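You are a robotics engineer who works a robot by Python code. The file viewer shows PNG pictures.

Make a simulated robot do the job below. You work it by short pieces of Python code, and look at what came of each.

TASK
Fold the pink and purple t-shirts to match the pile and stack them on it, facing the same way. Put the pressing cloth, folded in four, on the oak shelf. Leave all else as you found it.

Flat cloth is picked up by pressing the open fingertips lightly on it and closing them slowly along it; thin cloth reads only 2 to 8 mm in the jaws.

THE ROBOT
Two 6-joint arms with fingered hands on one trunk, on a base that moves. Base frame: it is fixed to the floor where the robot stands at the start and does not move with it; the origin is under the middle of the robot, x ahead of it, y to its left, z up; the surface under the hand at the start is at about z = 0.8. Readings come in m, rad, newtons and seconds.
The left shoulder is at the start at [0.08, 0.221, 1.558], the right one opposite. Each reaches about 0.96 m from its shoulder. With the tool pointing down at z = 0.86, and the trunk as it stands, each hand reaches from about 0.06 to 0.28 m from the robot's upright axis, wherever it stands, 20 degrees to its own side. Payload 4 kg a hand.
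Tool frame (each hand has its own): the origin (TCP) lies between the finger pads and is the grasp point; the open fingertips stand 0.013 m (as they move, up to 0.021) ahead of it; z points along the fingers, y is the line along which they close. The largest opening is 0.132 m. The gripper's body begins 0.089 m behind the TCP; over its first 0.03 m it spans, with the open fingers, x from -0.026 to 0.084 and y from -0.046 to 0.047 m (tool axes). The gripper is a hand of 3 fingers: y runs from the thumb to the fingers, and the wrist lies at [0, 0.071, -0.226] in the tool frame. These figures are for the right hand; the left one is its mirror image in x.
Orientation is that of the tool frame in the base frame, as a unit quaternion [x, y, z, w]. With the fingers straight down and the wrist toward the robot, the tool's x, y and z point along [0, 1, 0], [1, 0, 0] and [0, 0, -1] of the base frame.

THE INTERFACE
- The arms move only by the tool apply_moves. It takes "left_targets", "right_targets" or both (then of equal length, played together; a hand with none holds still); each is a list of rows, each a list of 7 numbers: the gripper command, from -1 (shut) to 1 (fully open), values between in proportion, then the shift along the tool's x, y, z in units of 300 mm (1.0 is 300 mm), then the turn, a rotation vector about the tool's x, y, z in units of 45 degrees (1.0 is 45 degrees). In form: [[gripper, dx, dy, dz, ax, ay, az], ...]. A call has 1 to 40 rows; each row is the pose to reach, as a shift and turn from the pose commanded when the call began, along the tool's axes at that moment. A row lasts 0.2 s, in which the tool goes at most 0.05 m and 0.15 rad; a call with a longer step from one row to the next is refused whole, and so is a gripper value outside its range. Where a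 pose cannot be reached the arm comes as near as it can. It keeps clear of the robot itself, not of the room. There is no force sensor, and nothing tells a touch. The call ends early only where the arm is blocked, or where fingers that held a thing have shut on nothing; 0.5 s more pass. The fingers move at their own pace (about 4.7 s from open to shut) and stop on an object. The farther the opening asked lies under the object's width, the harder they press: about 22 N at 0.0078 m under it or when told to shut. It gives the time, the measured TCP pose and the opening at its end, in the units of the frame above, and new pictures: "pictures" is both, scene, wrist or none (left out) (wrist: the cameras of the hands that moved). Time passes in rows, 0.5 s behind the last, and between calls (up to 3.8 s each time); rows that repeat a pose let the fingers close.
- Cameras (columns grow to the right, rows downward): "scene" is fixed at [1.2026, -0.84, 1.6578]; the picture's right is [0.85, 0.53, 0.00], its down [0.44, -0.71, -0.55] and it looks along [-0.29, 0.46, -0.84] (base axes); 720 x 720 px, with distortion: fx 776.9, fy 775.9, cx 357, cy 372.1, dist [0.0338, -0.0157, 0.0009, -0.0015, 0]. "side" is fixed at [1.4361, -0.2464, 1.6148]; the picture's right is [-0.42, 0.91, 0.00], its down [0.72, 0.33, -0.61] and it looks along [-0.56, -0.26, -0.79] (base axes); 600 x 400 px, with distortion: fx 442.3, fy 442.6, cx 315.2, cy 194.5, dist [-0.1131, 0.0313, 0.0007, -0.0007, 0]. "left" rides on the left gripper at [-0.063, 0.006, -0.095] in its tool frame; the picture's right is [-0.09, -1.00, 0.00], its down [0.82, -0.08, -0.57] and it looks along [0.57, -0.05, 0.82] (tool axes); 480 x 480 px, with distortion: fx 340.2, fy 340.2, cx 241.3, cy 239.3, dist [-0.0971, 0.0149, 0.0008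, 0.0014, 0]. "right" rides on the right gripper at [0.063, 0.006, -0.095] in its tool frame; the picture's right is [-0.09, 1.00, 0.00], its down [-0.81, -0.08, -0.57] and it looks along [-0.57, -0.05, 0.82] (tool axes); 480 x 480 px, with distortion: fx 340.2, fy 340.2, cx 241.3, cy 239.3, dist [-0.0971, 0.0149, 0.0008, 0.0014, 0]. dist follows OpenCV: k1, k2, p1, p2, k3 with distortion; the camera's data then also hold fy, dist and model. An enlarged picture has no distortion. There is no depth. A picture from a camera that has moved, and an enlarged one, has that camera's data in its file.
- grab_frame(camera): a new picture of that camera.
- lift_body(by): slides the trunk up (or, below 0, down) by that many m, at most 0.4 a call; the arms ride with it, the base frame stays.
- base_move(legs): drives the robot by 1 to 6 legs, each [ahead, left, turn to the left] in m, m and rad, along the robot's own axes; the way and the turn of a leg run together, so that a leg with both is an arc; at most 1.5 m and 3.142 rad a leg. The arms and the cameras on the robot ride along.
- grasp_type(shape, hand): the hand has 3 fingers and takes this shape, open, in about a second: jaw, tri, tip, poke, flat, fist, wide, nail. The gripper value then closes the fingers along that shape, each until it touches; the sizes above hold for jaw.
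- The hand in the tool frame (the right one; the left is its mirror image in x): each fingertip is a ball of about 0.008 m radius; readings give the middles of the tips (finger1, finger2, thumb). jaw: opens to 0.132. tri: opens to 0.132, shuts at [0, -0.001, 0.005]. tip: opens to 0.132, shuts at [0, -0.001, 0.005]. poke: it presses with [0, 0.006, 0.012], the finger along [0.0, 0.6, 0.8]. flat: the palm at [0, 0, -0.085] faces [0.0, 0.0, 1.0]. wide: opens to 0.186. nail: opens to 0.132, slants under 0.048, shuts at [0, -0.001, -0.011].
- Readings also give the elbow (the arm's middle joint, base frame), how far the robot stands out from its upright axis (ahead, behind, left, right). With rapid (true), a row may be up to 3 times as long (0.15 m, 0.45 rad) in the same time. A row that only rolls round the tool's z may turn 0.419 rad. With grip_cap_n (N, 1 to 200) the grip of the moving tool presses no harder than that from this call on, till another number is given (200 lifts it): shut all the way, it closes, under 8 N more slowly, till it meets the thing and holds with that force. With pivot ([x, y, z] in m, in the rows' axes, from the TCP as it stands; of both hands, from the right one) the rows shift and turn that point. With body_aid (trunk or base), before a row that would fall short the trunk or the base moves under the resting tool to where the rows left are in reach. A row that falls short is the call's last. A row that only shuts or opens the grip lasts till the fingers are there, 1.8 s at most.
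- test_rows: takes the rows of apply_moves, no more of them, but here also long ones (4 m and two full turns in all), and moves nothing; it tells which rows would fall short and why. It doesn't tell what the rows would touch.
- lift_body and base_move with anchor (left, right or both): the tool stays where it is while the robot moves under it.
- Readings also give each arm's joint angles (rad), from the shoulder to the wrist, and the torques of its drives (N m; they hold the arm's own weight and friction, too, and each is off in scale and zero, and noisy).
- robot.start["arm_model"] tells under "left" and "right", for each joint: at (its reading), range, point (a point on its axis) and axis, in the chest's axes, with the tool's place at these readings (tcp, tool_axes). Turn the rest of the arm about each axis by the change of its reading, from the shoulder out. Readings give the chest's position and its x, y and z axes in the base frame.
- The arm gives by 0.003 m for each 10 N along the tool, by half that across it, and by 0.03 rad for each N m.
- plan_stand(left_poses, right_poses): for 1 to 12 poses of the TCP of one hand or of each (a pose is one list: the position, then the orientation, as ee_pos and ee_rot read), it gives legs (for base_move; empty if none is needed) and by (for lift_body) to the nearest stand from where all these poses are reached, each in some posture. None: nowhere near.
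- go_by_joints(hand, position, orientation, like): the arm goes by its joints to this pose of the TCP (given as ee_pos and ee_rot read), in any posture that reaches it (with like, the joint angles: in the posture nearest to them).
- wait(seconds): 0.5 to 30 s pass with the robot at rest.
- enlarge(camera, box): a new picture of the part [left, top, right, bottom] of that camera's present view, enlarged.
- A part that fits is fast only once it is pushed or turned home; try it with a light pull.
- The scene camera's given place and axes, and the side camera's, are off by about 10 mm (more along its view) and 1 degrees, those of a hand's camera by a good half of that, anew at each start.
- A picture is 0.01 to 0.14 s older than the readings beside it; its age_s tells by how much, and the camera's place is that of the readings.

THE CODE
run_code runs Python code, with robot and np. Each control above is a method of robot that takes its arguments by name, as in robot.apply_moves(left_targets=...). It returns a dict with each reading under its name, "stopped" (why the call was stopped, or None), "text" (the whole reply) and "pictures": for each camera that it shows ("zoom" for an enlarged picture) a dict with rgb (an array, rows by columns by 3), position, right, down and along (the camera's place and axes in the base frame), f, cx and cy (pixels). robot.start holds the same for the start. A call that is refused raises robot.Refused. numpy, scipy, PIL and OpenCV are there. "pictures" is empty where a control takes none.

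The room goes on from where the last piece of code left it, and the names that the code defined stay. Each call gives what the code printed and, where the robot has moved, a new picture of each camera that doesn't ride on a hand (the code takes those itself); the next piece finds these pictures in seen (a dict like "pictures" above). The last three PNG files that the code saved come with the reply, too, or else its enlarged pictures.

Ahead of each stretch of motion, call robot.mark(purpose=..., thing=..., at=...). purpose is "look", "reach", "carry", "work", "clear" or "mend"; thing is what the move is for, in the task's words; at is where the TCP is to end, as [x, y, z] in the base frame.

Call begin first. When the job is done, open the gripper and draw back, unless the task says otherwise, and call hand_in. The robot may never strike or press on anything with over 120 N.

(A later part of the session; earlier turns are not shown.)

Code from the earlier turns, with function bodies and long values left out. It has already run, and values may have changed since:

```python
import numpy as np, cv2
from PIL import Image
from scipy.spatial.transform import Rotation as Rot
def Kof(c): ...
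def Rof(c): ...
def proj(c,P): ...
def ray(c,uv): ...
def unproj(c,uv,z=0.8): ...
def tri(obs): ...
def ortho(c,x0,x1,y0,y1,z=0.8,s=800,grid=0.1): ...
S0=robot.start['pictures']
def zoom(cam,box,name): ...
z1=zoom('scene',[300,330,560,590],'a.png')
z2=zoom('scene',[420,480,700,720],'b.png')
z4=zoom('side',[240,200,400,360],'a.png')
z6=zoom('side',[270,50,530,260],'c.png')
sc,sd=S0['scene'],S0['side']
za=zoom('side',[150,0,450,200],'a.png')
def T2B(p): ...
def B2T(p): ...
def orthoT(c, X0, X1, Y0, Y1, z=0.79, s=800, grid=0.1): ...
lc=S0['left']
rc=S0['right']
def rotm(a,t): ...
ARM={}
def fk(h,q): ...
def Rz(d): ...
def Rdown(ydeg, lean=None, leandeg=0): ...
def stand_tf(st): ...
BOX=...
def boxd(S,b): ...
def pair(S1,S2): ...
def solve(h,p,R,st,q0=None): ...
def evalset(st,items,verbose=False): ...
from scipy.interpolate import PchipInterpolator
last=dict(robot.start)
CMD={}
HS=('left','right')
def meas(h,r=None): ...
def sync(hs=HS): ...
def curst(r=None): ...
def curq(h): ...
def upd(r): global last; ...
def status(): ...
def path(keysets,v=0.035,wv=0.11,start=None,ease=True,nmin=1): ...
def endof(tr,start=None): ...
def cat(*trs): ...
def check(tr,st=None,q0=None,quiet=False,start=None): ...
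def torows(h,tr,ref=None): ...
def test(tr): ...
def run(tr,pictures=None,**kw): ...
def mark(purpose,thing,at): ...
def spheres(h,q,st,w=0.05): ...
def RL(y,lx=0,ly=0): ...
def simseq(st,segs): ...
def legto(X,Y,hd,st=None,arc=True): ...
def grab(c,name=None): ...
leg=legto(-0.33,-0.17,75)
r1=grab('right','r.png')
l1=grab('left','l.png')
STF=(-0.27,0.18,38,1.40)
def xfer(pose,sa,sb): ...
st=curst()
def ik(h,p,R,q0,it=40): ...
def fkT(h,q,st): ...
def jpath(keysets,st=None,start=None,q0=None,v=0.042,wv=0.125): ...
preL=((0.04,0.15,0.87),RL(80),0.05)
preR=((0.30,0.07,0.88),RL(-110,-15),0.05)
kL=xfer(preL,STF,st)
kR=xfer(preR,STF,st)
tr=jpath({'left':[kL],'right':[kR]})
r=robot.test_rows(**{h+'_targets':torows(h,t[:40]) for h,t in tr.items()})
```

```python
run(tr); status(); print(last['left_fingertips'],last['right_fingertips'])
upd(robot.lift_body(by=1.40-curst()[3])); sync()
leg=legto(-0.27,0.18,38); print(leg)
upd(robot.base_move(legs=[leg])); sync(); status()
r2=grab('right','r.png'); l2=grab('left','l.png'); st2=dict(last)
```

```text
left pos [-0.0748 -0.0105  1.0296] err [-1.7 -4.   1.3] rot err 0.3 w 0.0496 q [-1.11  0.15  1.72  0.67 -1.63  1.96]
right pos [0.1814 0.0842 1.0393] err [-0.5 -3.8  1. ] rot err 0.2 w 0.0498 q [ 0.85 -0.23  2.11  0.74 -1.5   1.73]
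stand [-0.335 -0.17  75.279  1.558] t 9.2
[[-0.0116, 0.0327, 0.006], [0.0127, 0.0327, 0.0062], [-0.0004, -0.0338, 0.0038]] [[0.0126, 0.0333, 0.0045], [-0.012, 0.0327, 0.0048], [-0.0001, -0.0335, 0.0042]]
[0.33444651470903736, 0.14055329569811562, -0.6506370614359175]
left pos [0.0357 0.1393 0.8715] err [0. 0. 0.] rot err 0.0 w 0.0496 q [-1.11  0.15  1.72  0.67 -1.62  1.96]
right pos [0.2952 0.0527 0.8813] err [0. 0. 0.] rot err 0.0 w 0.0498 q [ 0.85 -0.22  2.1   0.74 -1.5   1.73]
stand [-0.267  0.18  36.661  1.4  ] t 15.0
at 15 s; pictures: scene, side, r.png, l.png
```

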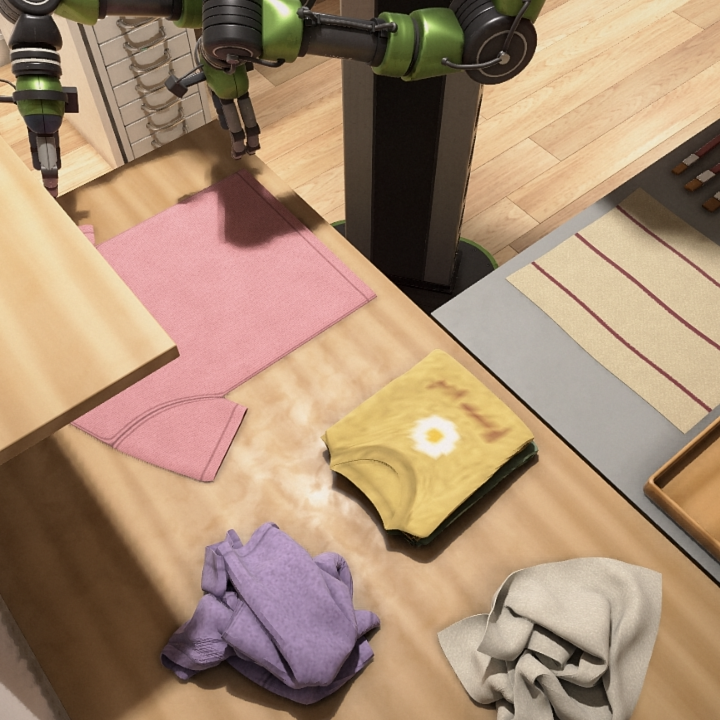

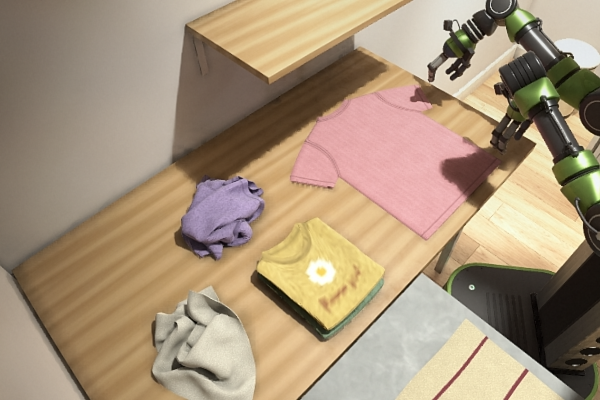

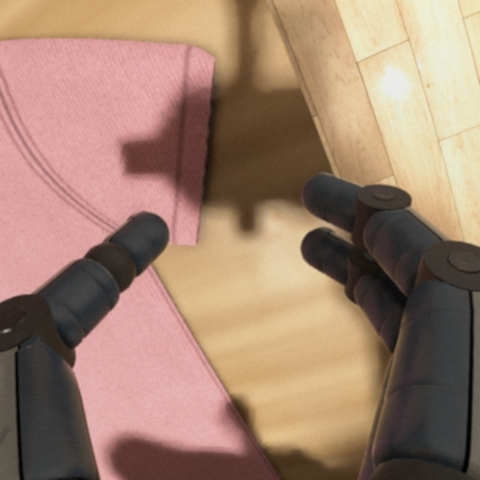

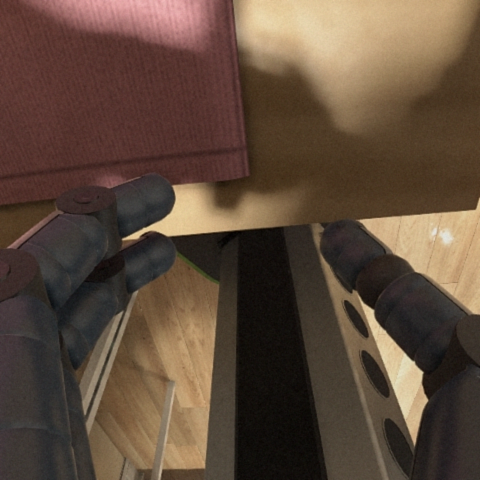

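```python
ca=zoom('scene',[20,90,290,280],'a.png'); cb=zoom('side',[390,40,550,180],'b.png')
def tips(h,r=None):
    r=r or last; p,R=meas(h,r); return np.array(r[h+'_fingertips'])@R.T+p
for h in HS:
    print(h,tips(h)); print(proj(ca,T2B(tips(h))).round(1).tolist(),proj(cb,T2B(tips(h))).round(1).tolist(), proj({'left':l2,'right':r2}[h],T2B(tips(h))).round(1).tolist())
print(B2T(unproj(r2,[(215,58),(196,245),(193,45)],0.79)),B2T(unproj(l2,[(249,176),(477,209)],0.79)),B2T(unproj(r1,[(404,80),(9,214),(115,380),(115,420),(143,380)],0.79)))
```

```text
left [[0.0536 0.1691 0.8656]
 [0.0298 0.1739 0.8653]
 [0.0294 0.1061 0.8676]]
[[605.0, 279.3], [645.6, 266.2], [578.2, 198.9]] [[360.4, 299.2], [381.8, 316.2], [422.3, 275.2]] [[143.7, 183.7], [148.2, 243.2], [335.7, 231.3]]
right [[0.296  0.0171 0.877 ]
 [0.2741 0.0266 0.8709]
 [0.3079 0.084  0.8802]]
[[71.5, 301.6], [120.0, 302.6], [105.8, 376.1]] [[229.7, 93.3], [241.2, 111.9], [181.8, 114.8]] [[341.0, 185.8], [334.1, 246.4], [148.0, 234.1]]
[[0.3649 0.0465 0.79  ]
 [0.273  0.1075 0.79  ]
 [0.3762 0.0542 0.79  ]] [[ 0.0183  0.1362  0.79  ]
 [-0.0168 -0.0031  0.79  ]] [[0.0426 0.4694 0.79  ]
 [0.0362 0.1318 0.79  ]
 [0.29   0.0833 0.79  ]
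 [0.3862 0.0199 0.79  ]
 [0.3008 0.1201 0.79  ]]
at 15 s; pictures: a.png, b.png
```

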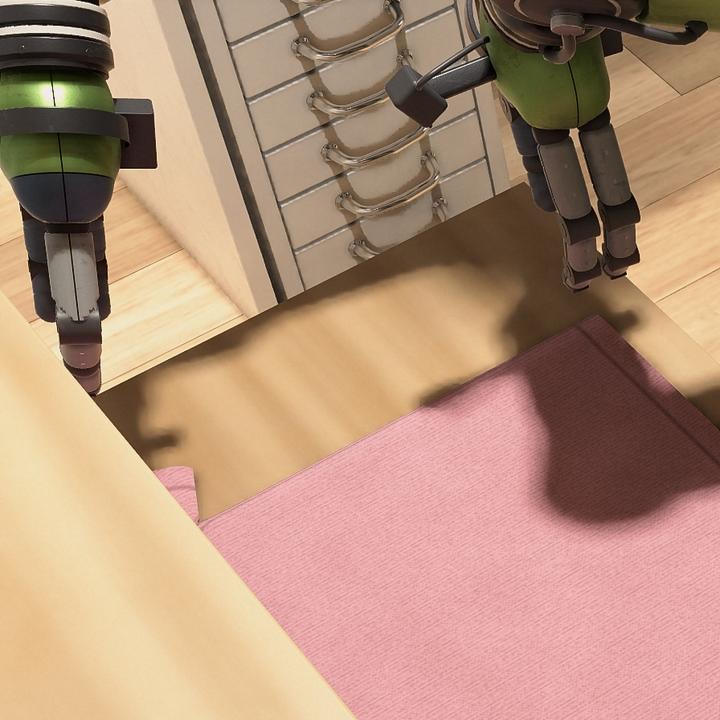

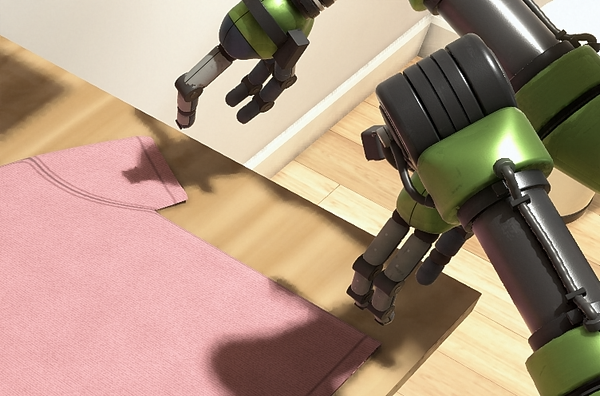

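```python
from scipy.optimize import least_squares
CAL={k:np.zeros(6) for k in ('scene','side','left','right')}
def fix(c,name,x=None):
    x=CAL[name] if x is None else x; R=Rof(c); d=dict(c)
    d['position']=c['position']+R.T@x[:3]; R2=Rot.from_rotvec(x[3:]).as_matrix().T@R
    d['right'],d['down'],d['along']=R2; return d
OBS={'A':[('scene',ca,(597,315)),('side',cb,(381,344)),('left',l2,(249,176)),('left',lc,(243,42)),('right',r1,(9,214))],
'B':[('scene',sc,(377,296)),('side',z6,(343,359)),('right',r1,(404,80))],
'C':[('scene',ca,(523,181)),('side',cb,(481,293)),('left',l2,(477,209)),('left',lc,(360,153))],
'D':[('side',cb,(187,202)),('right',r2,(196,245)),('right',r1,(115,380)),('right',rc,(93,272))],
'E':[('scene',ca,(199,521)),('side',cb,(157,210)),('right',r1,(143,380)),('right',rc,(131,290))],
'F':[('side',cb,(150,136)),('right',r2,(215,58)),('right',r1,(115,420))],
'G':[('scene',sc,(213,481)),('side',z6,(92,249))],
'H':[('scene',sc,(248,408)),('side',z6,(172,260))],
'sh':[('scene',sc,(177,346)),('side',za,(241,160))],
'fl':[('scene',z1,(374,292)),('side',z4,(302,175))],
'c1':[('scene',z1,(84,380)),('side',z4,(244,56))],
'c2':[('scene',z1,(238,551)),('side',z4,(160,127))],
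'stc':[('scene',sc,(431,314)),('side',z4,(551,178))],
'gc':[('scene',z2,(45,447)),('side',z4,(34,210))],
}
tl,trr=T2B(tips('left',st2)),T2B(tips('right',st2))
KNOWN=[('scene',ca,(580,277),tl[0]),('scene',ca,(617,265),tl[1]),('side',cb,(362,298),tl[0]),('side',cb,(383,313),tl[1]),('side',cb,(425,277),tl[2]),
('scene',ca,(86,376),trr[2]),('side',cb,(184,119),trr[2]),('side',cb,(233,99),trr[0]),('side',cb,(244,115),trr[1]),
('left',l2,(152,197),tl[0]),('left',l2,(156,253),tl[1]),('left',l2,(342,243),tl[2]),('right',r2,(324,194),trr[0]),('right',r2,(321,247),trr[1]),('right',r2,(148,233),trr[2])]
PLANE={'A':0.003,'B':0.003,'C':0,'D':0.003,'E':0.003,'F':0.003,'G':0.003,'H':0.003}
def BA():
    names=list(OBS); P0=np.array([tri([(c,uv) for n,c,uv in OBS[k]])[0] for k in names]); cams=list(CAL)
    def f(x):
        X={k:x[6*i:6*i+6] for i,k in enumerate(cams)}; P=x[25:].reshape(-1,3); r=[]
        for k,p in zip(names,P):
            for n,c,uv in OBS[k]:
                cc=fix(c,n,X[n]); r+=list((proj(cc,p)[0]-uv)/c['f']*np.linalg.norm(p-cc['position'])/0.0015)
            if k in PLANE: r.append((p[2]-x[24]-PLANE[k])/0.0015)
        for n,c,uv,p in KNOWN:
            cc=fix(c,n,X[n]); r+=list((proj(cc,p)[0]-uv)/c['f']*np.linalg.norm(p-cc['position'])/0.002)
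        for k in cams:
            s=1 if k in('scene','side') else 0.5; r+=list(X[k][:3]/(0.008*s))+list(X[k][3:]/(0.012*s))
        return np.array(r)
    s=least_squares(f,np.r_[np.zeros(24),0.79,P0.ravel()],loss='soft_l1')
    for i,k in enumerate(cams): CAL[k]=s.x[6*i:6*i+6]; print(k,CAL[k])
    C=np.linalg.inv(s.jac.T@s.jac); print('table z',s.x[24],np.sqrt(C[24,24]),'rms',np.sqrt(np.mean(s.fun**2)),np.abs(s.fun).max())
    for k,p in zip(names,s.x[25:].reshape(-1,3)): print(k,B2T(p))
BA()
```

```text
scene [ 0.0019  0.     -0.0077 -0.0038  0.0083  0.0114]
side [-0.0029  0.0055 -0.01    0.0067 -0.0041  0.0033]
left [-0.0027 -0.004  -0.0018  0.0023 -0.0043 -0.0034]
right [ 0.0022 -0.     -0.0099  0.0078  0.0006 -0.0145]
table z 0.8011480863172716 0.0015149068209389916 rms 0.6519510124302235 2.474426779089252
A [0.0304 0.1389 0.8033]
B [0.0311 0.4698 0.8045]
C [-0.0031  0.0098  0.8012]
D [0.2765 0.1001 0.804 ]
E [0.2899 0.135  0.8038]
F [0.367  0.0416 0.8048]
G [0.3666 0.5625 0.804 ]
H [0.2766 0.5041 0.8046]
sh [0.3652 0.5949 1.1253]
fl [0.1304 0.6964 0.8357]
c1 [0.2525 0.6465 0.8293]
c2 [0.2509 0.7469 0.8289]
stc [-0.0093  0.5371  0.7995]
gc [0.2775 0.8655 0.8056]
at 15 s; pictures: none, as the robot has not moved
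```

```python
ZT=0.801
BOX['shelf']=([0.362,-0.05,1.104],[0.64,0.598,1.127]); BOX['table']=([0,0.01,0.7],[0.62,1.15,ZT])
def look(c,name=None):
    p=fix(grab(c,name),c); return p
def zoomf(cam,box,name): return fix(zoom(cam,box,name),cam)
gL=(np.array([0.052,0.170,ZT+0.016]),RL(65),0.032); gR=(np.array([0.358,0.087,ZT+0.016]),RL(-118),0.032)
up=lambda g,d:(g[0]+np.array([0,0,d]),g[1],g[2])
tr=path({'left':[up(gL,0.018),gL],'right':[up(gR,0.018),gR]},v=0.016,wv=0.08); check(tr)
mark('reach','pink t-shirt',gR[0])
run(tr); status(); print(last['left_joint torques'],last['right_joint torques']); print(st2['left_joint torques'],st2['right_joint torques'])
print(last['left_fingertips'],last['right_fingertips'])
r3=look('right','r.png'); l3=look('left','l.png'); zoomf('side',[390,60,540,180],'b.png');
```

```text
n 9 err 0.000(0,left) shelf 0.006(5,right) pair 0.022(0,) wall 0.188(7,right) table 0.061(8,right) lim 0.279(5,l4) dq 0.069(3,right)
left pos [0.052  0.1698 0.8172] err [-0.  -0.2  0.2] rot err 0.3 w 0.0307 q [-1.03  0.19  1.51  0.71 -1.7   1.61]
right pos [0.358  0.087  0.8171] err [0.  0.  0.1] rot err 0.1 w 0.0325 q [ 0.7   0.04  1.69  0.63 -1.43  2.  ]
stand [-0.267  0.18  36.661  1.4  ] t 17.8
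[-0.97, 11.69, 0.28, 9.23, 0.5, 0.27, -0.04] [-0.12, 11.28, -0.64, 6.95, 0.36, 0.27, -0.08]
[-0.85, 11.7, 0.5, 9.15, 0.52, 0.41, -0.08] [-0.74, 5.77, 0.35, 6.96, 0.39, 0.55, 0.04]
[[-0.0117, 0.0237, 0.0048], [0.0115, 0.024, 0.0053], [0.0002, -0.0246, 0.0046]] [[0.012, 0.0239, 0.0051], [-0.0124, 0.0239, 0.0051], [-0.0001, -0.0255, 0.0041]]
at 18 s; pictures: scene, side, r.png, l.png, b.png
```

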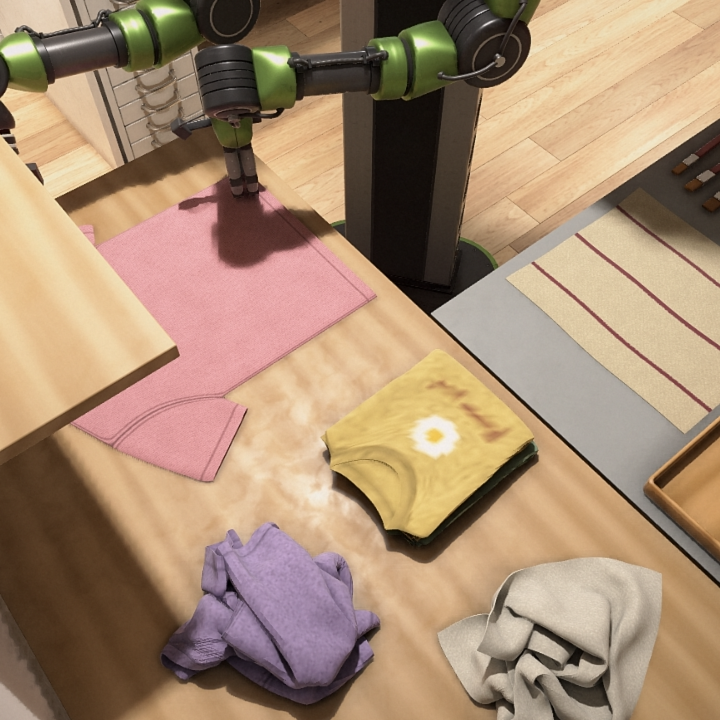

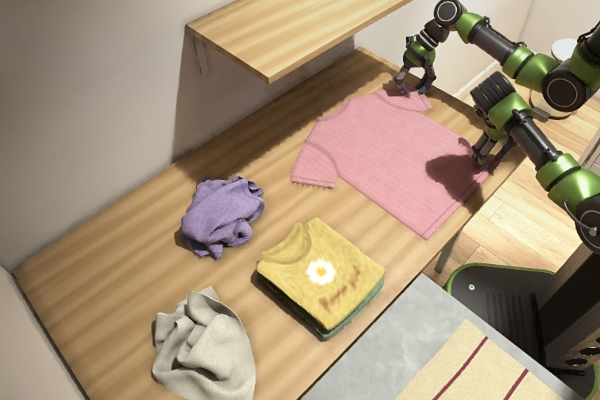

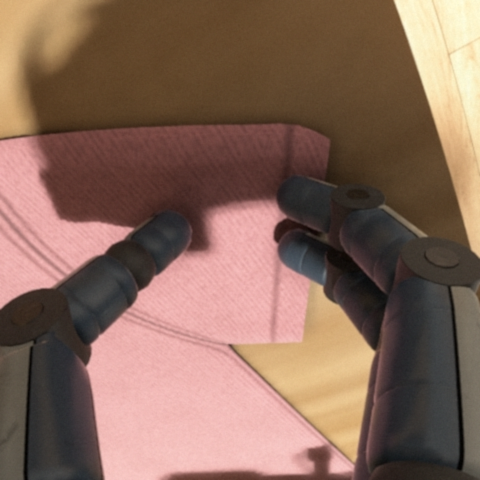

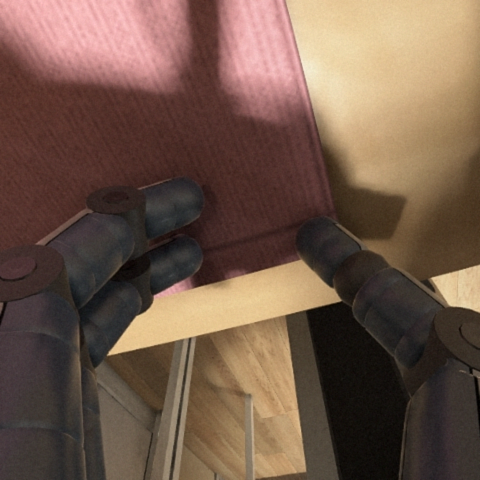

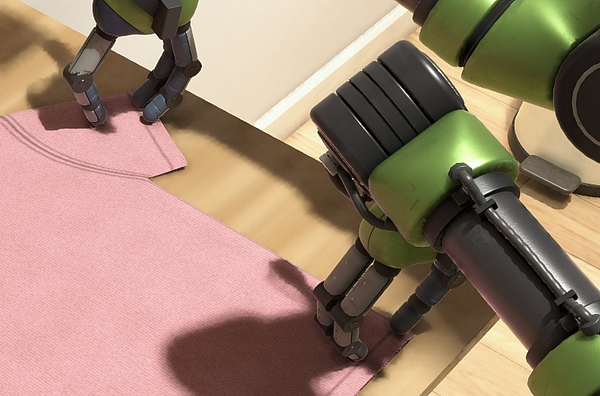

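```python
tr={'left':[up(gL,-0.003)],'right':[up(gR,-0.003)]}
run(tr); status(); print(last['left_joint torques'],last['right_joint torques']);print(last['left_fingertips'],last['right_fingertips'])
r3=look('right','r.png'); l3=look('left','l.png')
```

```text
left pos [0.0523 0.1693 0.8159] err [ 0.3 -0.7  1.9] rot err 0.2 w 0.0309 q [-1.03  0.19  1.5   0.7  -1.69  1.61]
right pos [0.3585 0.0866 0.816 ] err [ 0.5 -0.4  2. ] rot err 0.1 w 0.0321 q [ 0.7   0.04  1.68  0.64 -1.42  2.  ]
stand [-0.267  0.18  36.661  1.4  ] t 18.6
[-1.48, 9.96, 0.71, 8.27, 0.35, 0.22, 0.04] [-0.22, 8.34, -0.38, 5.66, -0.14, 0.32, -0.11]
[[-0.0117, 0.0237, 0.0048], [0.0115, 0.024, 0.0053], [0.0002, -0.0246, 0.0046]] [[0.012, 0.0239, 0.0051], [-0.0124, 0.0239, 0.0051], [-0.0001, -0.0255, 0.0041]]
at 19 s; pictures: scene, side, r.png, l.png
```

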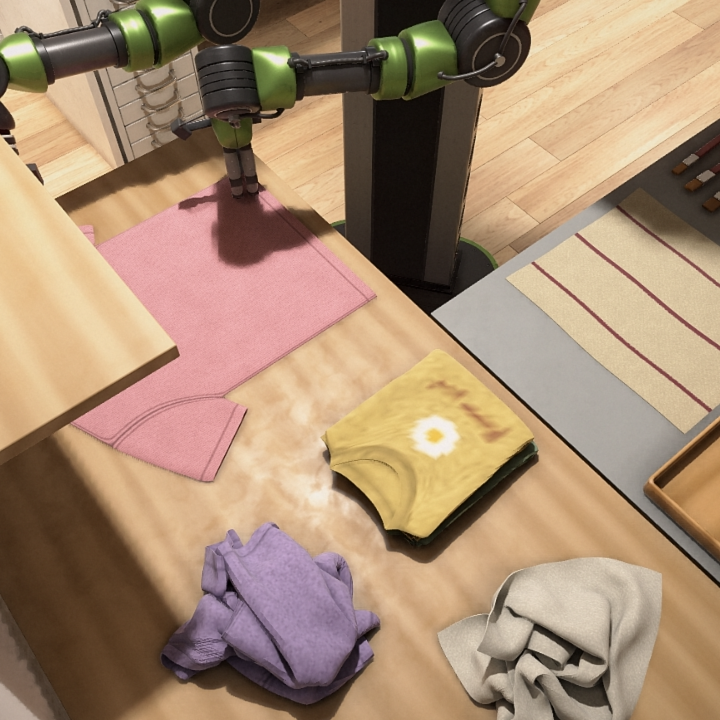

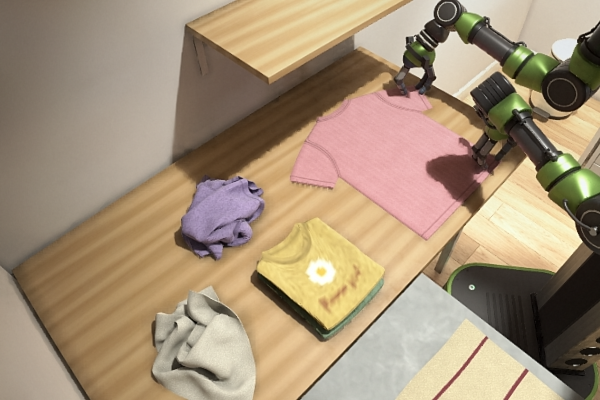

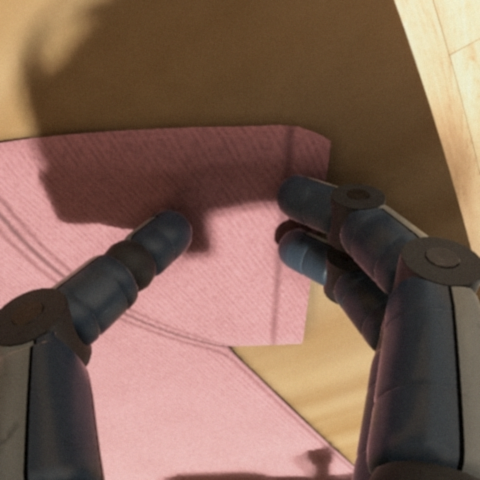

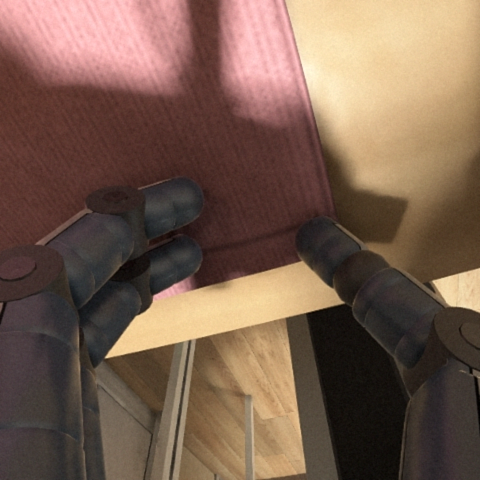

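```python
def pinch(spec,step=0.004,dz=0):
    """spec {hand: s}; s=+1 fingers stay still, -1 thumb stays still, 0 symmetric"""
    n=int(np.ceil(max(CMD[h][2] for h in spec)/step)); tr={}
    for h,s in spec.items():
        p,R,w=CMD[h]; yh=R[:,1].copy(); yh[2]=0
        tr[h]=[(p+s*yh*(w-0.004)/2*k/n+np.array([0,0,dz*k/n]),R,w*(1-k/n)) for k in range(1,n+1)]
        tr[h]+= [tr[h][-1]]
    return tr
mark('work','pink t-shirt',(0.365,0.33,0.83))
tr=pinch({'left':1,'right':-1}); run(tr); status();print(last['left_fingertips'],last['right_fingertips'])
r3=look('right','r.png'); l3=look('left','l.png'); zoomf('side',[390,60,540,180],'b.png');
```

```text
left pos [0.0582 0.1818 0.8142] err [ 0.3 -0.9  0.2] rot err 0.3 w 0.0065 q [-1.    0.19  1.49  0.71 -1.71  1.58]
right pos [0.3655 0.0987 0.8147] err [ 0.9 -0.7  0.7] rot err 0.1 w 0.0073 q [ 0.67  0.06  1.66  0.63 -1.4   2.02]
stand [-0.267  0.18  36.661  1.4  ] t 21.0
[[-0.0119, 0.0068, 0.0024], [0.0119, 0.0058, 0.0029], [-0.0002, -0.0042, 0.0005]] [[0.0116, 0.0074, 0.0031], [-0.012, 0.0071, 0.0034], [0.0003, -0.0043, -0.0001]]
at 21 s; pictures: scene, side, r.png, l.png, b.png
```

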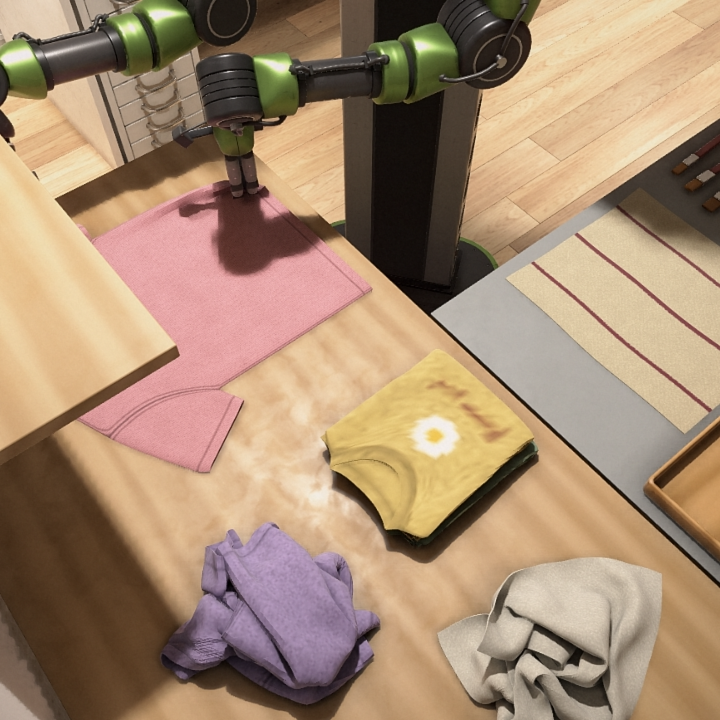

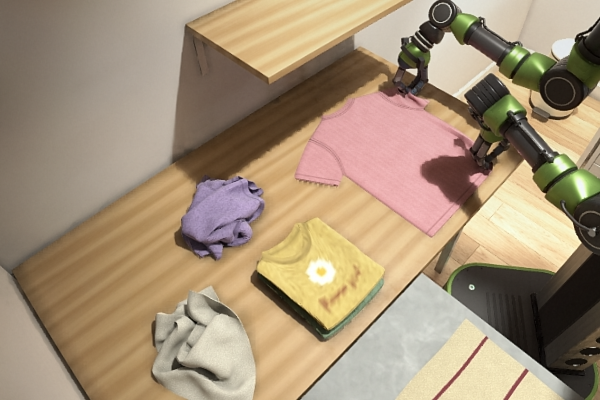

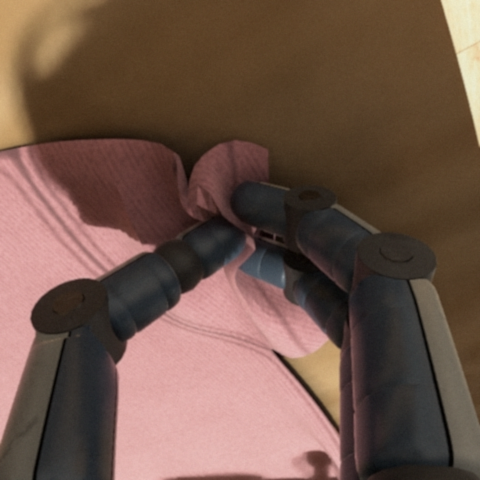

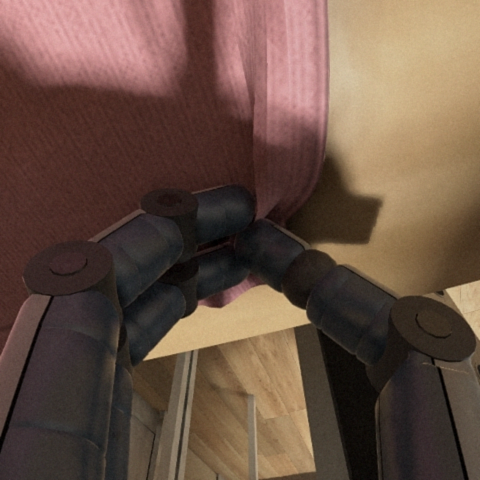

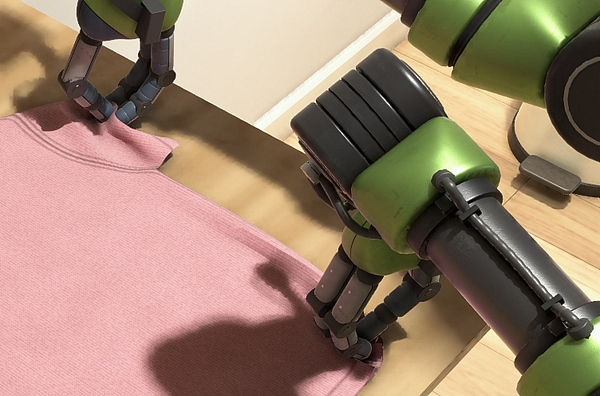

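```python
def tops(X0=-0.03,X1=0.53,Y0=-0.02,Y1=0.62,z=None,s=1300,cams=('scene','side')):
    z=z or ZT+0.004; out=[]
    for cam,nm in zip(cams,('a.png','b.png')):
        c0=S0[cam]; uv=proj(c0,T2B([[X0,Y0,z],[X0,Y1,z],[X1,Y0,z],[X1,Y1,z]])); H,W=c0['rgb'].shape[:2]
        box=[int(np.clip(uv[:,0].min(),0,W-20)),int(np.clip(uv[:,1].min(),0,H-20)),int(np.clip(uv[:,0].max(),20,W)),int(np.clip(uv[:,1].max(),20,H))]
        p=fix(robot.enlarge(camera=cam,box=box)['pictures']['zoom'],cam); orthoT(p,X0,X1,Y0,Y1,z=z,s=s,grid=0.05).save(nm); out.append(p)
    return out
tops();
```

```text
at 21 s; pictures: a.png, b.png
```

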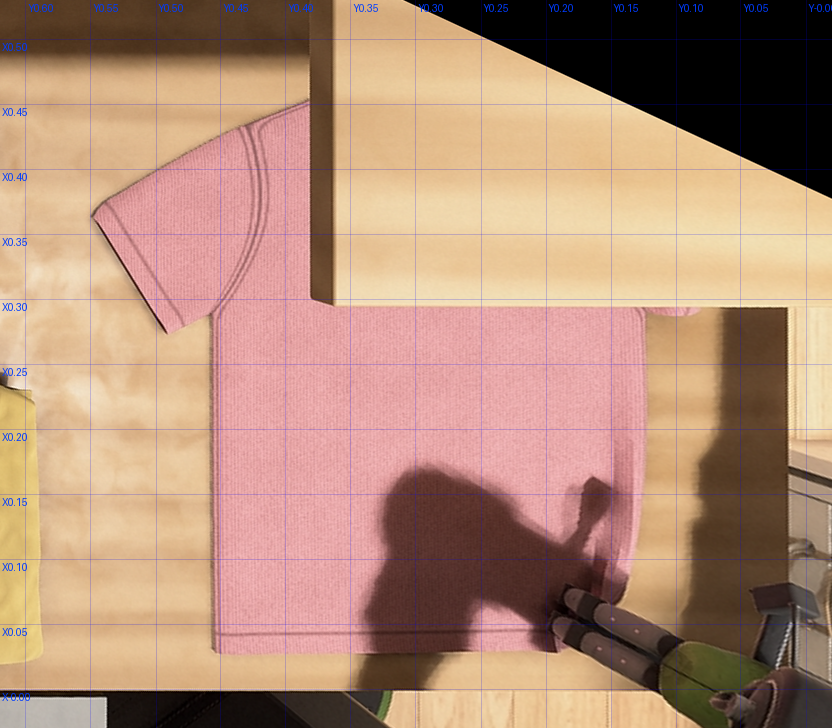

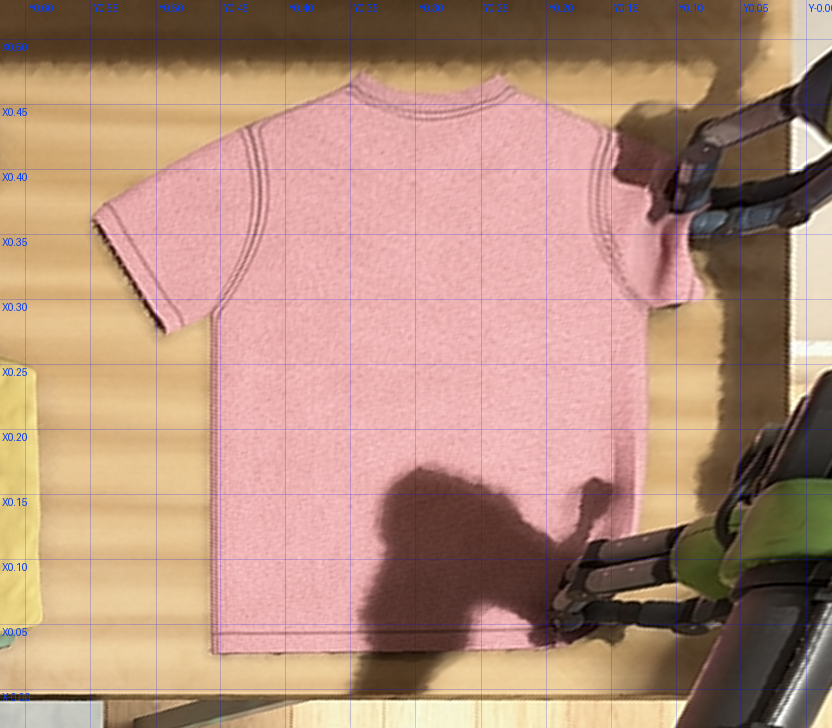

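```python
def spheres(h,q,st,w=0.05):
    Rc,pc=stand_tf(st); p,R,pts,axs=fk(h,q); p=Rc@p+pc; R=Rc@R; pts=pts@Rc.T+pc
    S=[]
    for t in np.linspace(0,1,7): S.append((*(pts[1]*(1-t)+pts[2]*t),0.065))
    for t in np.linspace(0,1,9)[1:]: S.append((*(pts[2]*(1-t)+pts[4]*t),0.06-0.008*t))
    sx=1 if h=='right' else -1; ky=0.043+0.2*w
    for c,r in [((0,0.035,-0.18),0.045),((0,0,-0.125),0.045),((sx*0.063,0.006,-0.105),0.026),((0,0.035,-0.07),0.025),((0,-0.035,-0.07),0.02),((0.012,ky,-0.028),0.014),((-0.012,ky,-0.028),0.014),((0,-ky,-0.028),0.014),((0,w/2+0.008,0.003),0.012),((0,-w/2-0.008,0.003),0.008)]:
        S.append((*(p+R@np.array(c)),r))
    return np.array(S)
def K(x,y,dz,R,w=0): return (np.array([x,y,ZT+dz]),R,w)
tr=path({'left':[K(.058,.186,.032,RL(70,0,3)),K(.058,.205,.042,RL(85,0,12)),K(.058,.225,.038,RL(95,0,20)),K(.058,.236,.031,RL(100,0,24))],
 'right':[K(.366,.118,.055,RL(-112,-16,0)),K(.366,.20,.097,RL(-100,-30,8)),K(.366,.275,.062,RL(-95,-22,15)),K(.366,.305,.029,RL(-92,-15,20))]},v=0.022,wv=0.08)
check(tr); 
run(tr); status(); tops(); r3=look('right','r.png')
```

```text
n 17 err 0.000(2,left) shelf 0.019(0,right) pair 0.050(13,) wall 0.183(0,right) table 0.025(16,left) lim 0.302(0,l4) dq 0.101(14,right)
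left pos [0.0581 0.2359 0.8317] err [ 0.1 -0.1 -0.3] rot err 0.1 w 0.0063 q [-0.68 -0.    1.64  1.1  -1.46  1.78]
right pos [0.3657 0.3048 0.8304] err [-0.3 -0.2  0.4] rot err 0.2 w 0.0069 q [ 0.03  0.21  1.53  0.15 -1.32  2.12]
stand [-0.267  0.18  36.661  1.4  ] t 25.1
at 25 s; pictures: scene, side, a.png, b.png, r.png
```

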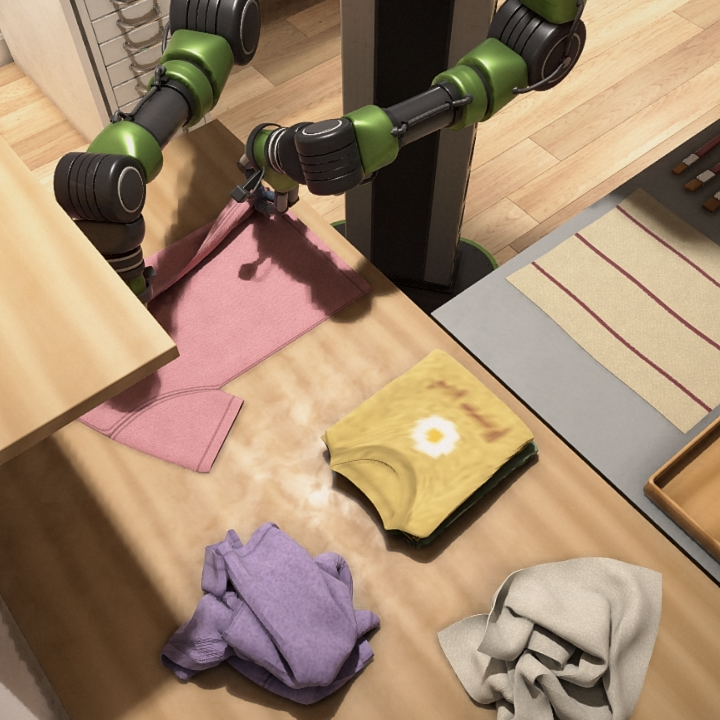

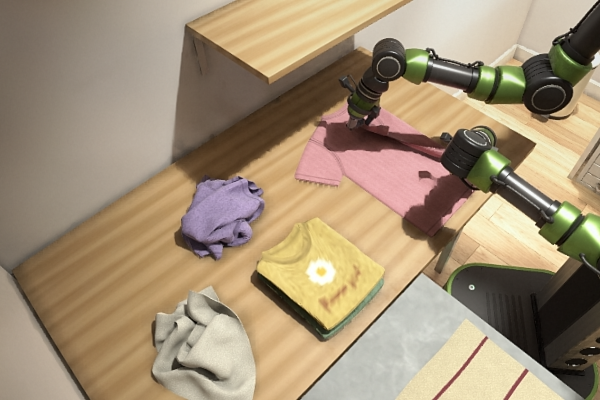

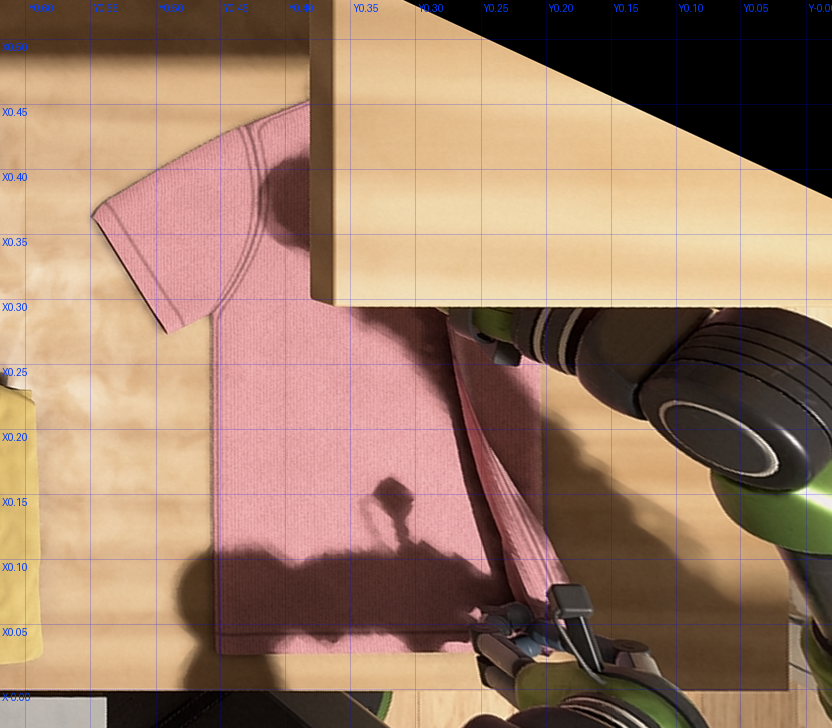

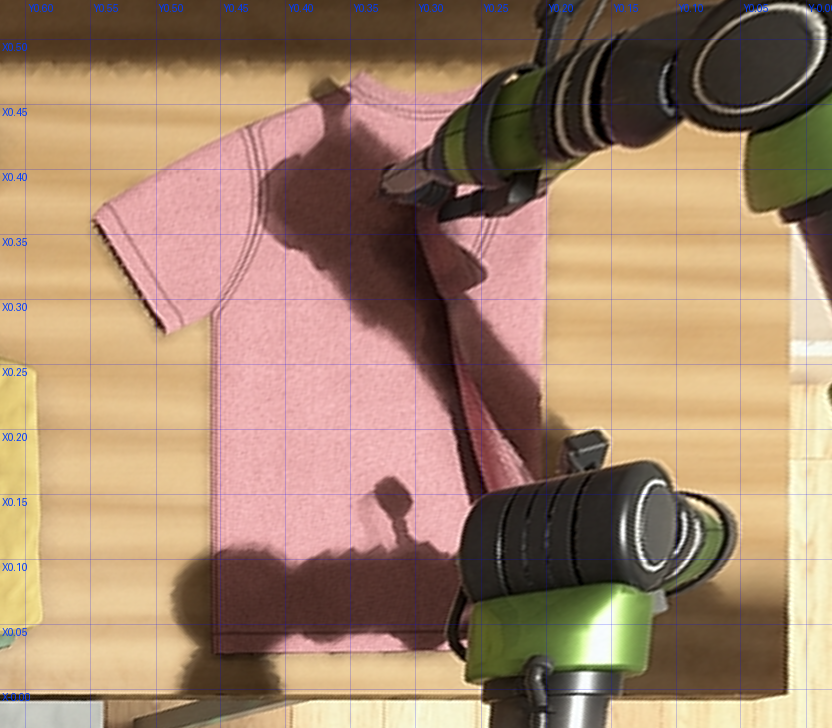

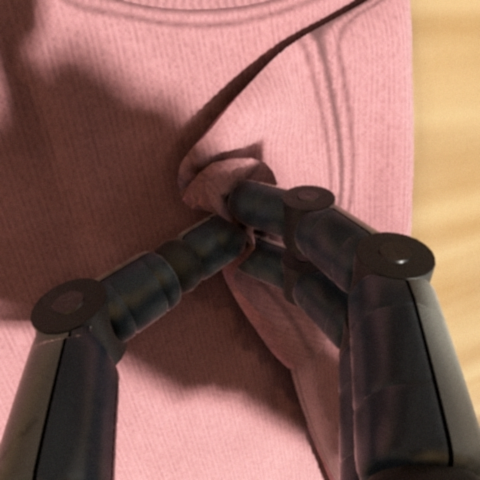

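```python
mark('clear','pink t-shirt',(0.35,0.34,0.86))
def shifted(h,d,w=None,R=None): 
    p,R0,w0=CMD[h]; return (p+np.array(d),R0 if R is None else R,w0 if w is None else w)
t1=path({'left':[shifted('left',(0,0.014,0.002),0.03)],'right':[shifted('right',(0,0.014,0.002),0.03)]},ease=False,nmin=6)
e=endof(t1)
t2=path({'left':[K(.058,.28,.04,RL(98,0,18),.036),K(.058,.285,.06,RL(95,0,10),.04)],'right':[K(.366,.345,.038,RL(-92,-18,15),.036),K(.366,.35,.058,RL(-95,-22,10),.04)]},v=0.014,start=e)
tr=cat(t1,t2); check(tr); run(tr); status(); tops(); r3=look('right','r.png')
```

```text
n 12 err 0.000(11,right) shelf 0.022(5,right) pair 0.041(11,) wall 0.199(2,right) table 0.024(5,left) lim 0.361(11,l4) dq 0.068(9,left)
left pos [0.0583 0.2852 0.86  ] err [ 0.3  0.2 -1. ] rot err 0.1 w 0.0378 q [-0.67  0.02  1.79  0.87 -1.65  1.84]
right pos [0.3666 0.3501 0.8584] err [ 0.6  0.1 -0.6] rot err 0.2 w 0.0382 q [-0.02  0.16  1.64  0.19 -1.16  2.15]
stand [-0.267  0.18  36.661  1.4  ] t 28.0
at 28 s; pictures: scene, side, a.png, b.png, r.png
```

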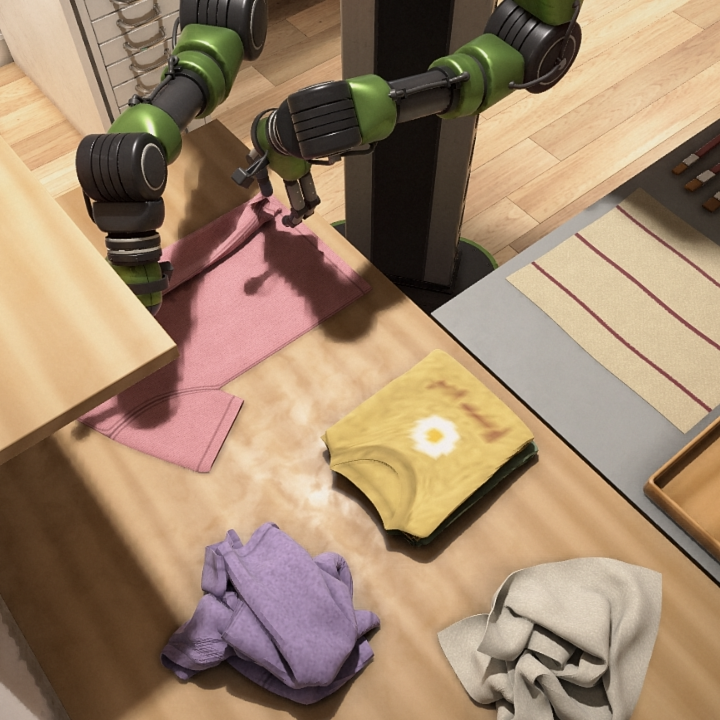

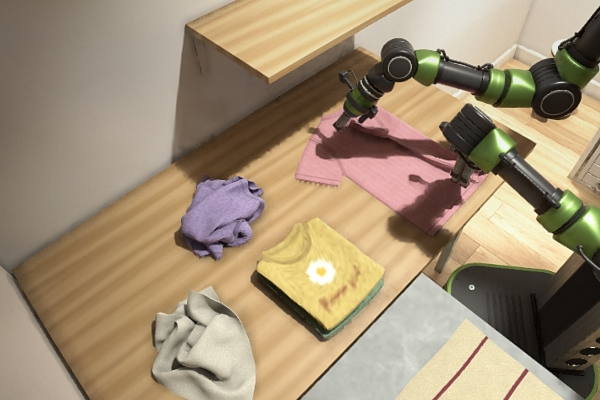

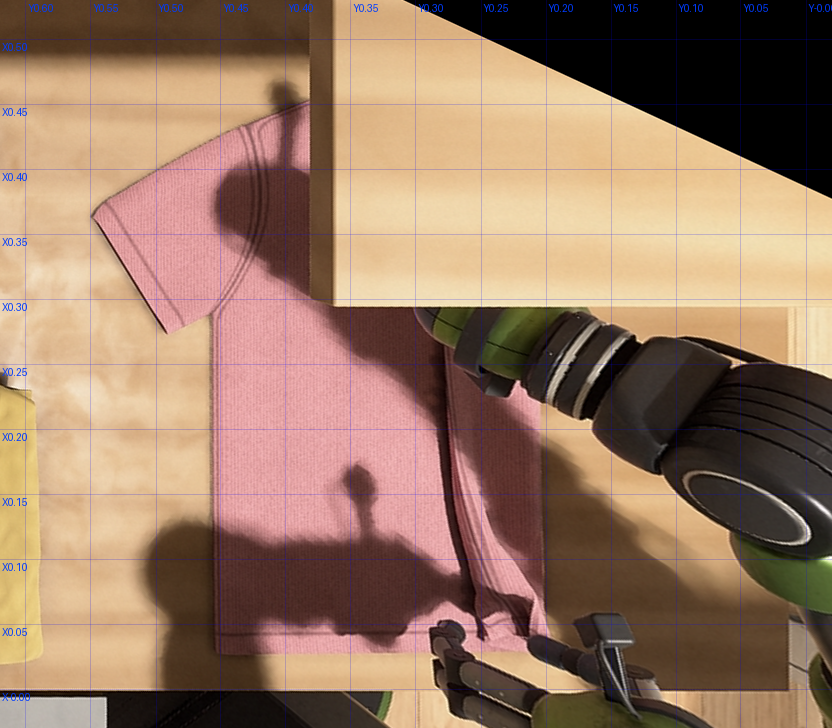

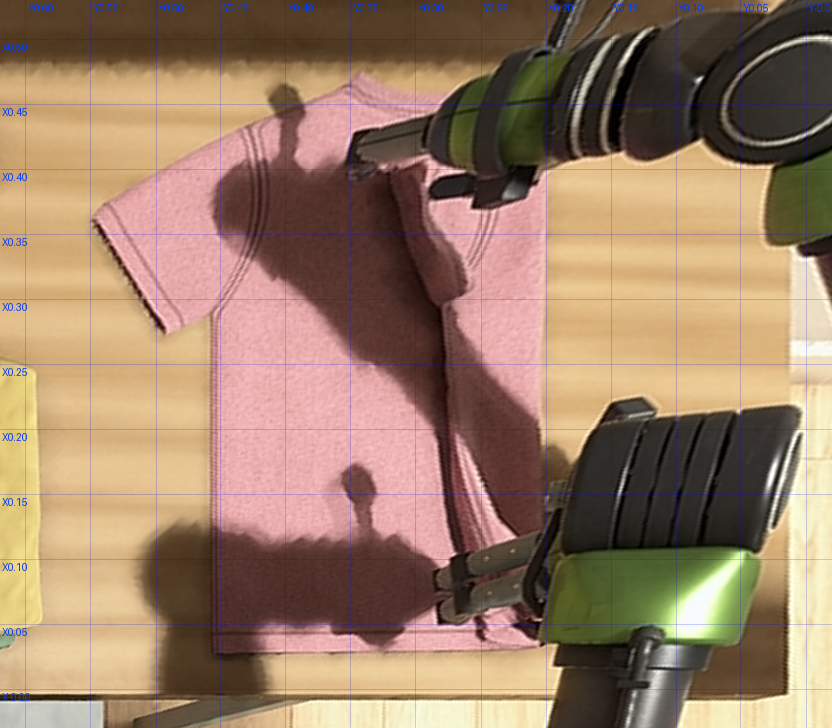

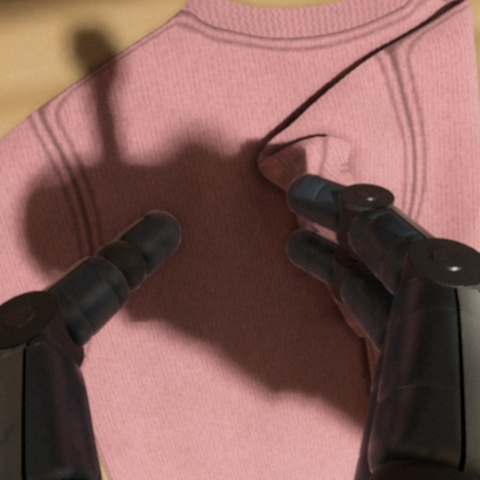

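```python
za1=zoomf('scene',[170,170,320,320],'a.png'); zb1=zoomf('side',[330,90,500,210],'b.png'); l3=look('left','l.png')
```

```text
at 28 s; pictures: a.png, b.png, l.png
```

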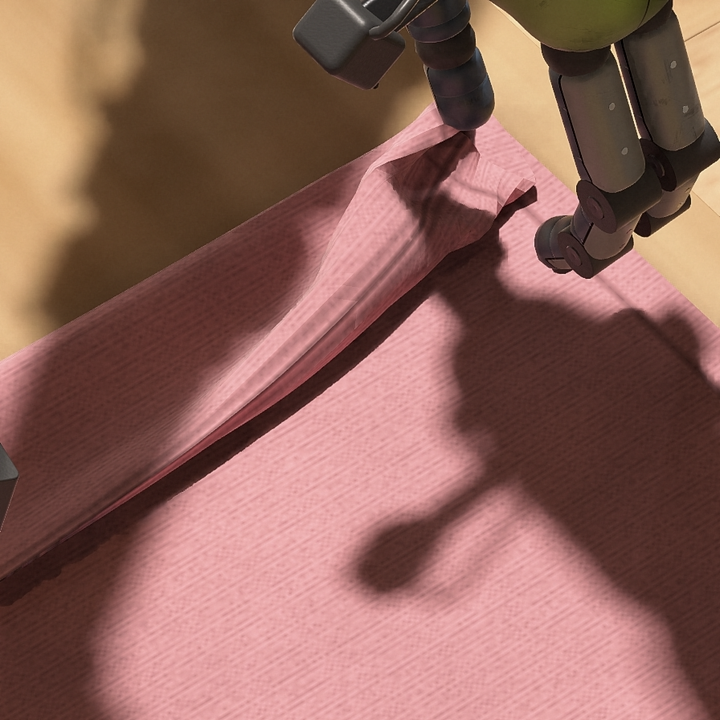

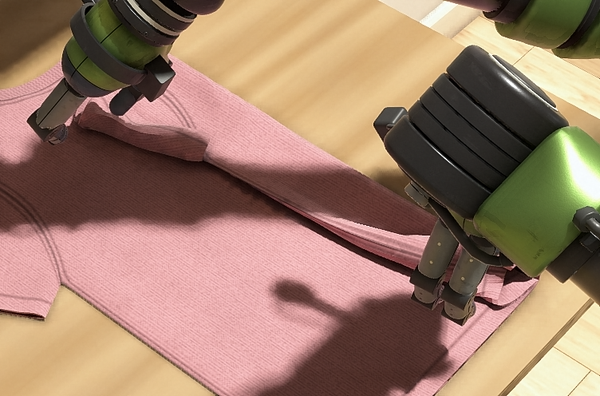

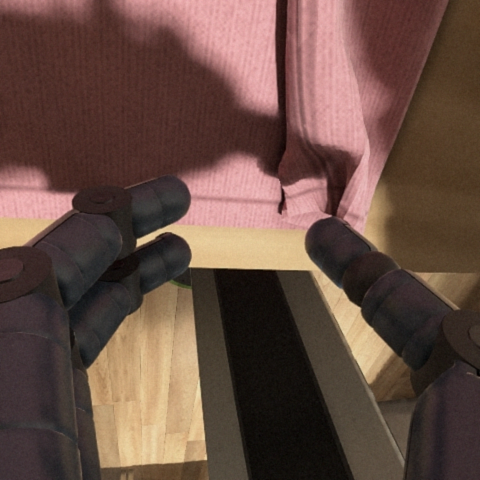

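```python
def tipoff(which,w):
    y=w/2+0.008
    return {'t':np.array([0,-y,0.004]),'f':np.array([0,y,0.005])}[which]
def KT(which,x,y,gap,R,w):
    """pose that puts the thumb ('t') or the fingers' middle ('f') over x,y with the lowest point of that side `gap` above the table"""
    o=R@tipoff(which,w); low=0.008+(abs(R[2,0])*0.012 if which=='f' else 0)
    return (np.array([x,y,ZT+gap+low])-o,R,w)
mark('work','pink t-shirt',(0.335,0.38,0.82))
Rl=RL(92,0,0); Rr=RL(-95,-10,0)
t1=path({'left':[KT('t',.072,.205,.03,Rl,.04),KT('t',.072,.203,.009,Rl,.04)],'right':[KT('f',.362,.262,.028,RL(-95,-14),.04),KT('f',.362,.257,.008,Rr,.04)]},v=0.025)
t2=path({'left':[KT('t',.070,.22,.0065,Rl,.04),KT('t',.06,.285,.0065,Rl,.04),KT('t',.06,.295,.03,Rl,.04)],'right':[KT('f',.357,.275,.006,Rr,.04),KT('f',.337,.355,.006,Rr,.04),KT('f',.335,.365,.03,RL(-95,-14),.04)]},v=0.014,start=endof(t1))
tr=cat(t1,t2); check(tr); run(tr); status()
za1=zoomf('scene',[150,170,320,340],'a.png'); zb1=zoomf('side',[330,90,500,210],'b.png'); r3=look('right','r.png')
```

```text
n 18 err 0.000(14,right) shelf 0.019(4,right) pair 0.028(2,) wall 0.192(5,right) table 0.032(13,right) lim 0.301(17,l4) dq 0.116(2,right)
left pos [0.0591 0.3227 0.8422] err [ 0.1 -0.3 -0.8] rot err 0.3 w 0.038 q [-0.67  0.03  1.77  0.71 -1.71  1.76]
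right pos [0.3361 0.3923 0.847 ] err [-0.1 -0.6 -0.3] rot err 0.2 w 0.0384 q [-0.02  0.16  1.61  0.4  -1.13  2.18]
stand [-0.267  0.18  36.661  1.4  ] t 32.1
at 32 s; pictures: scene, side, a.png, b.png, r.png
```

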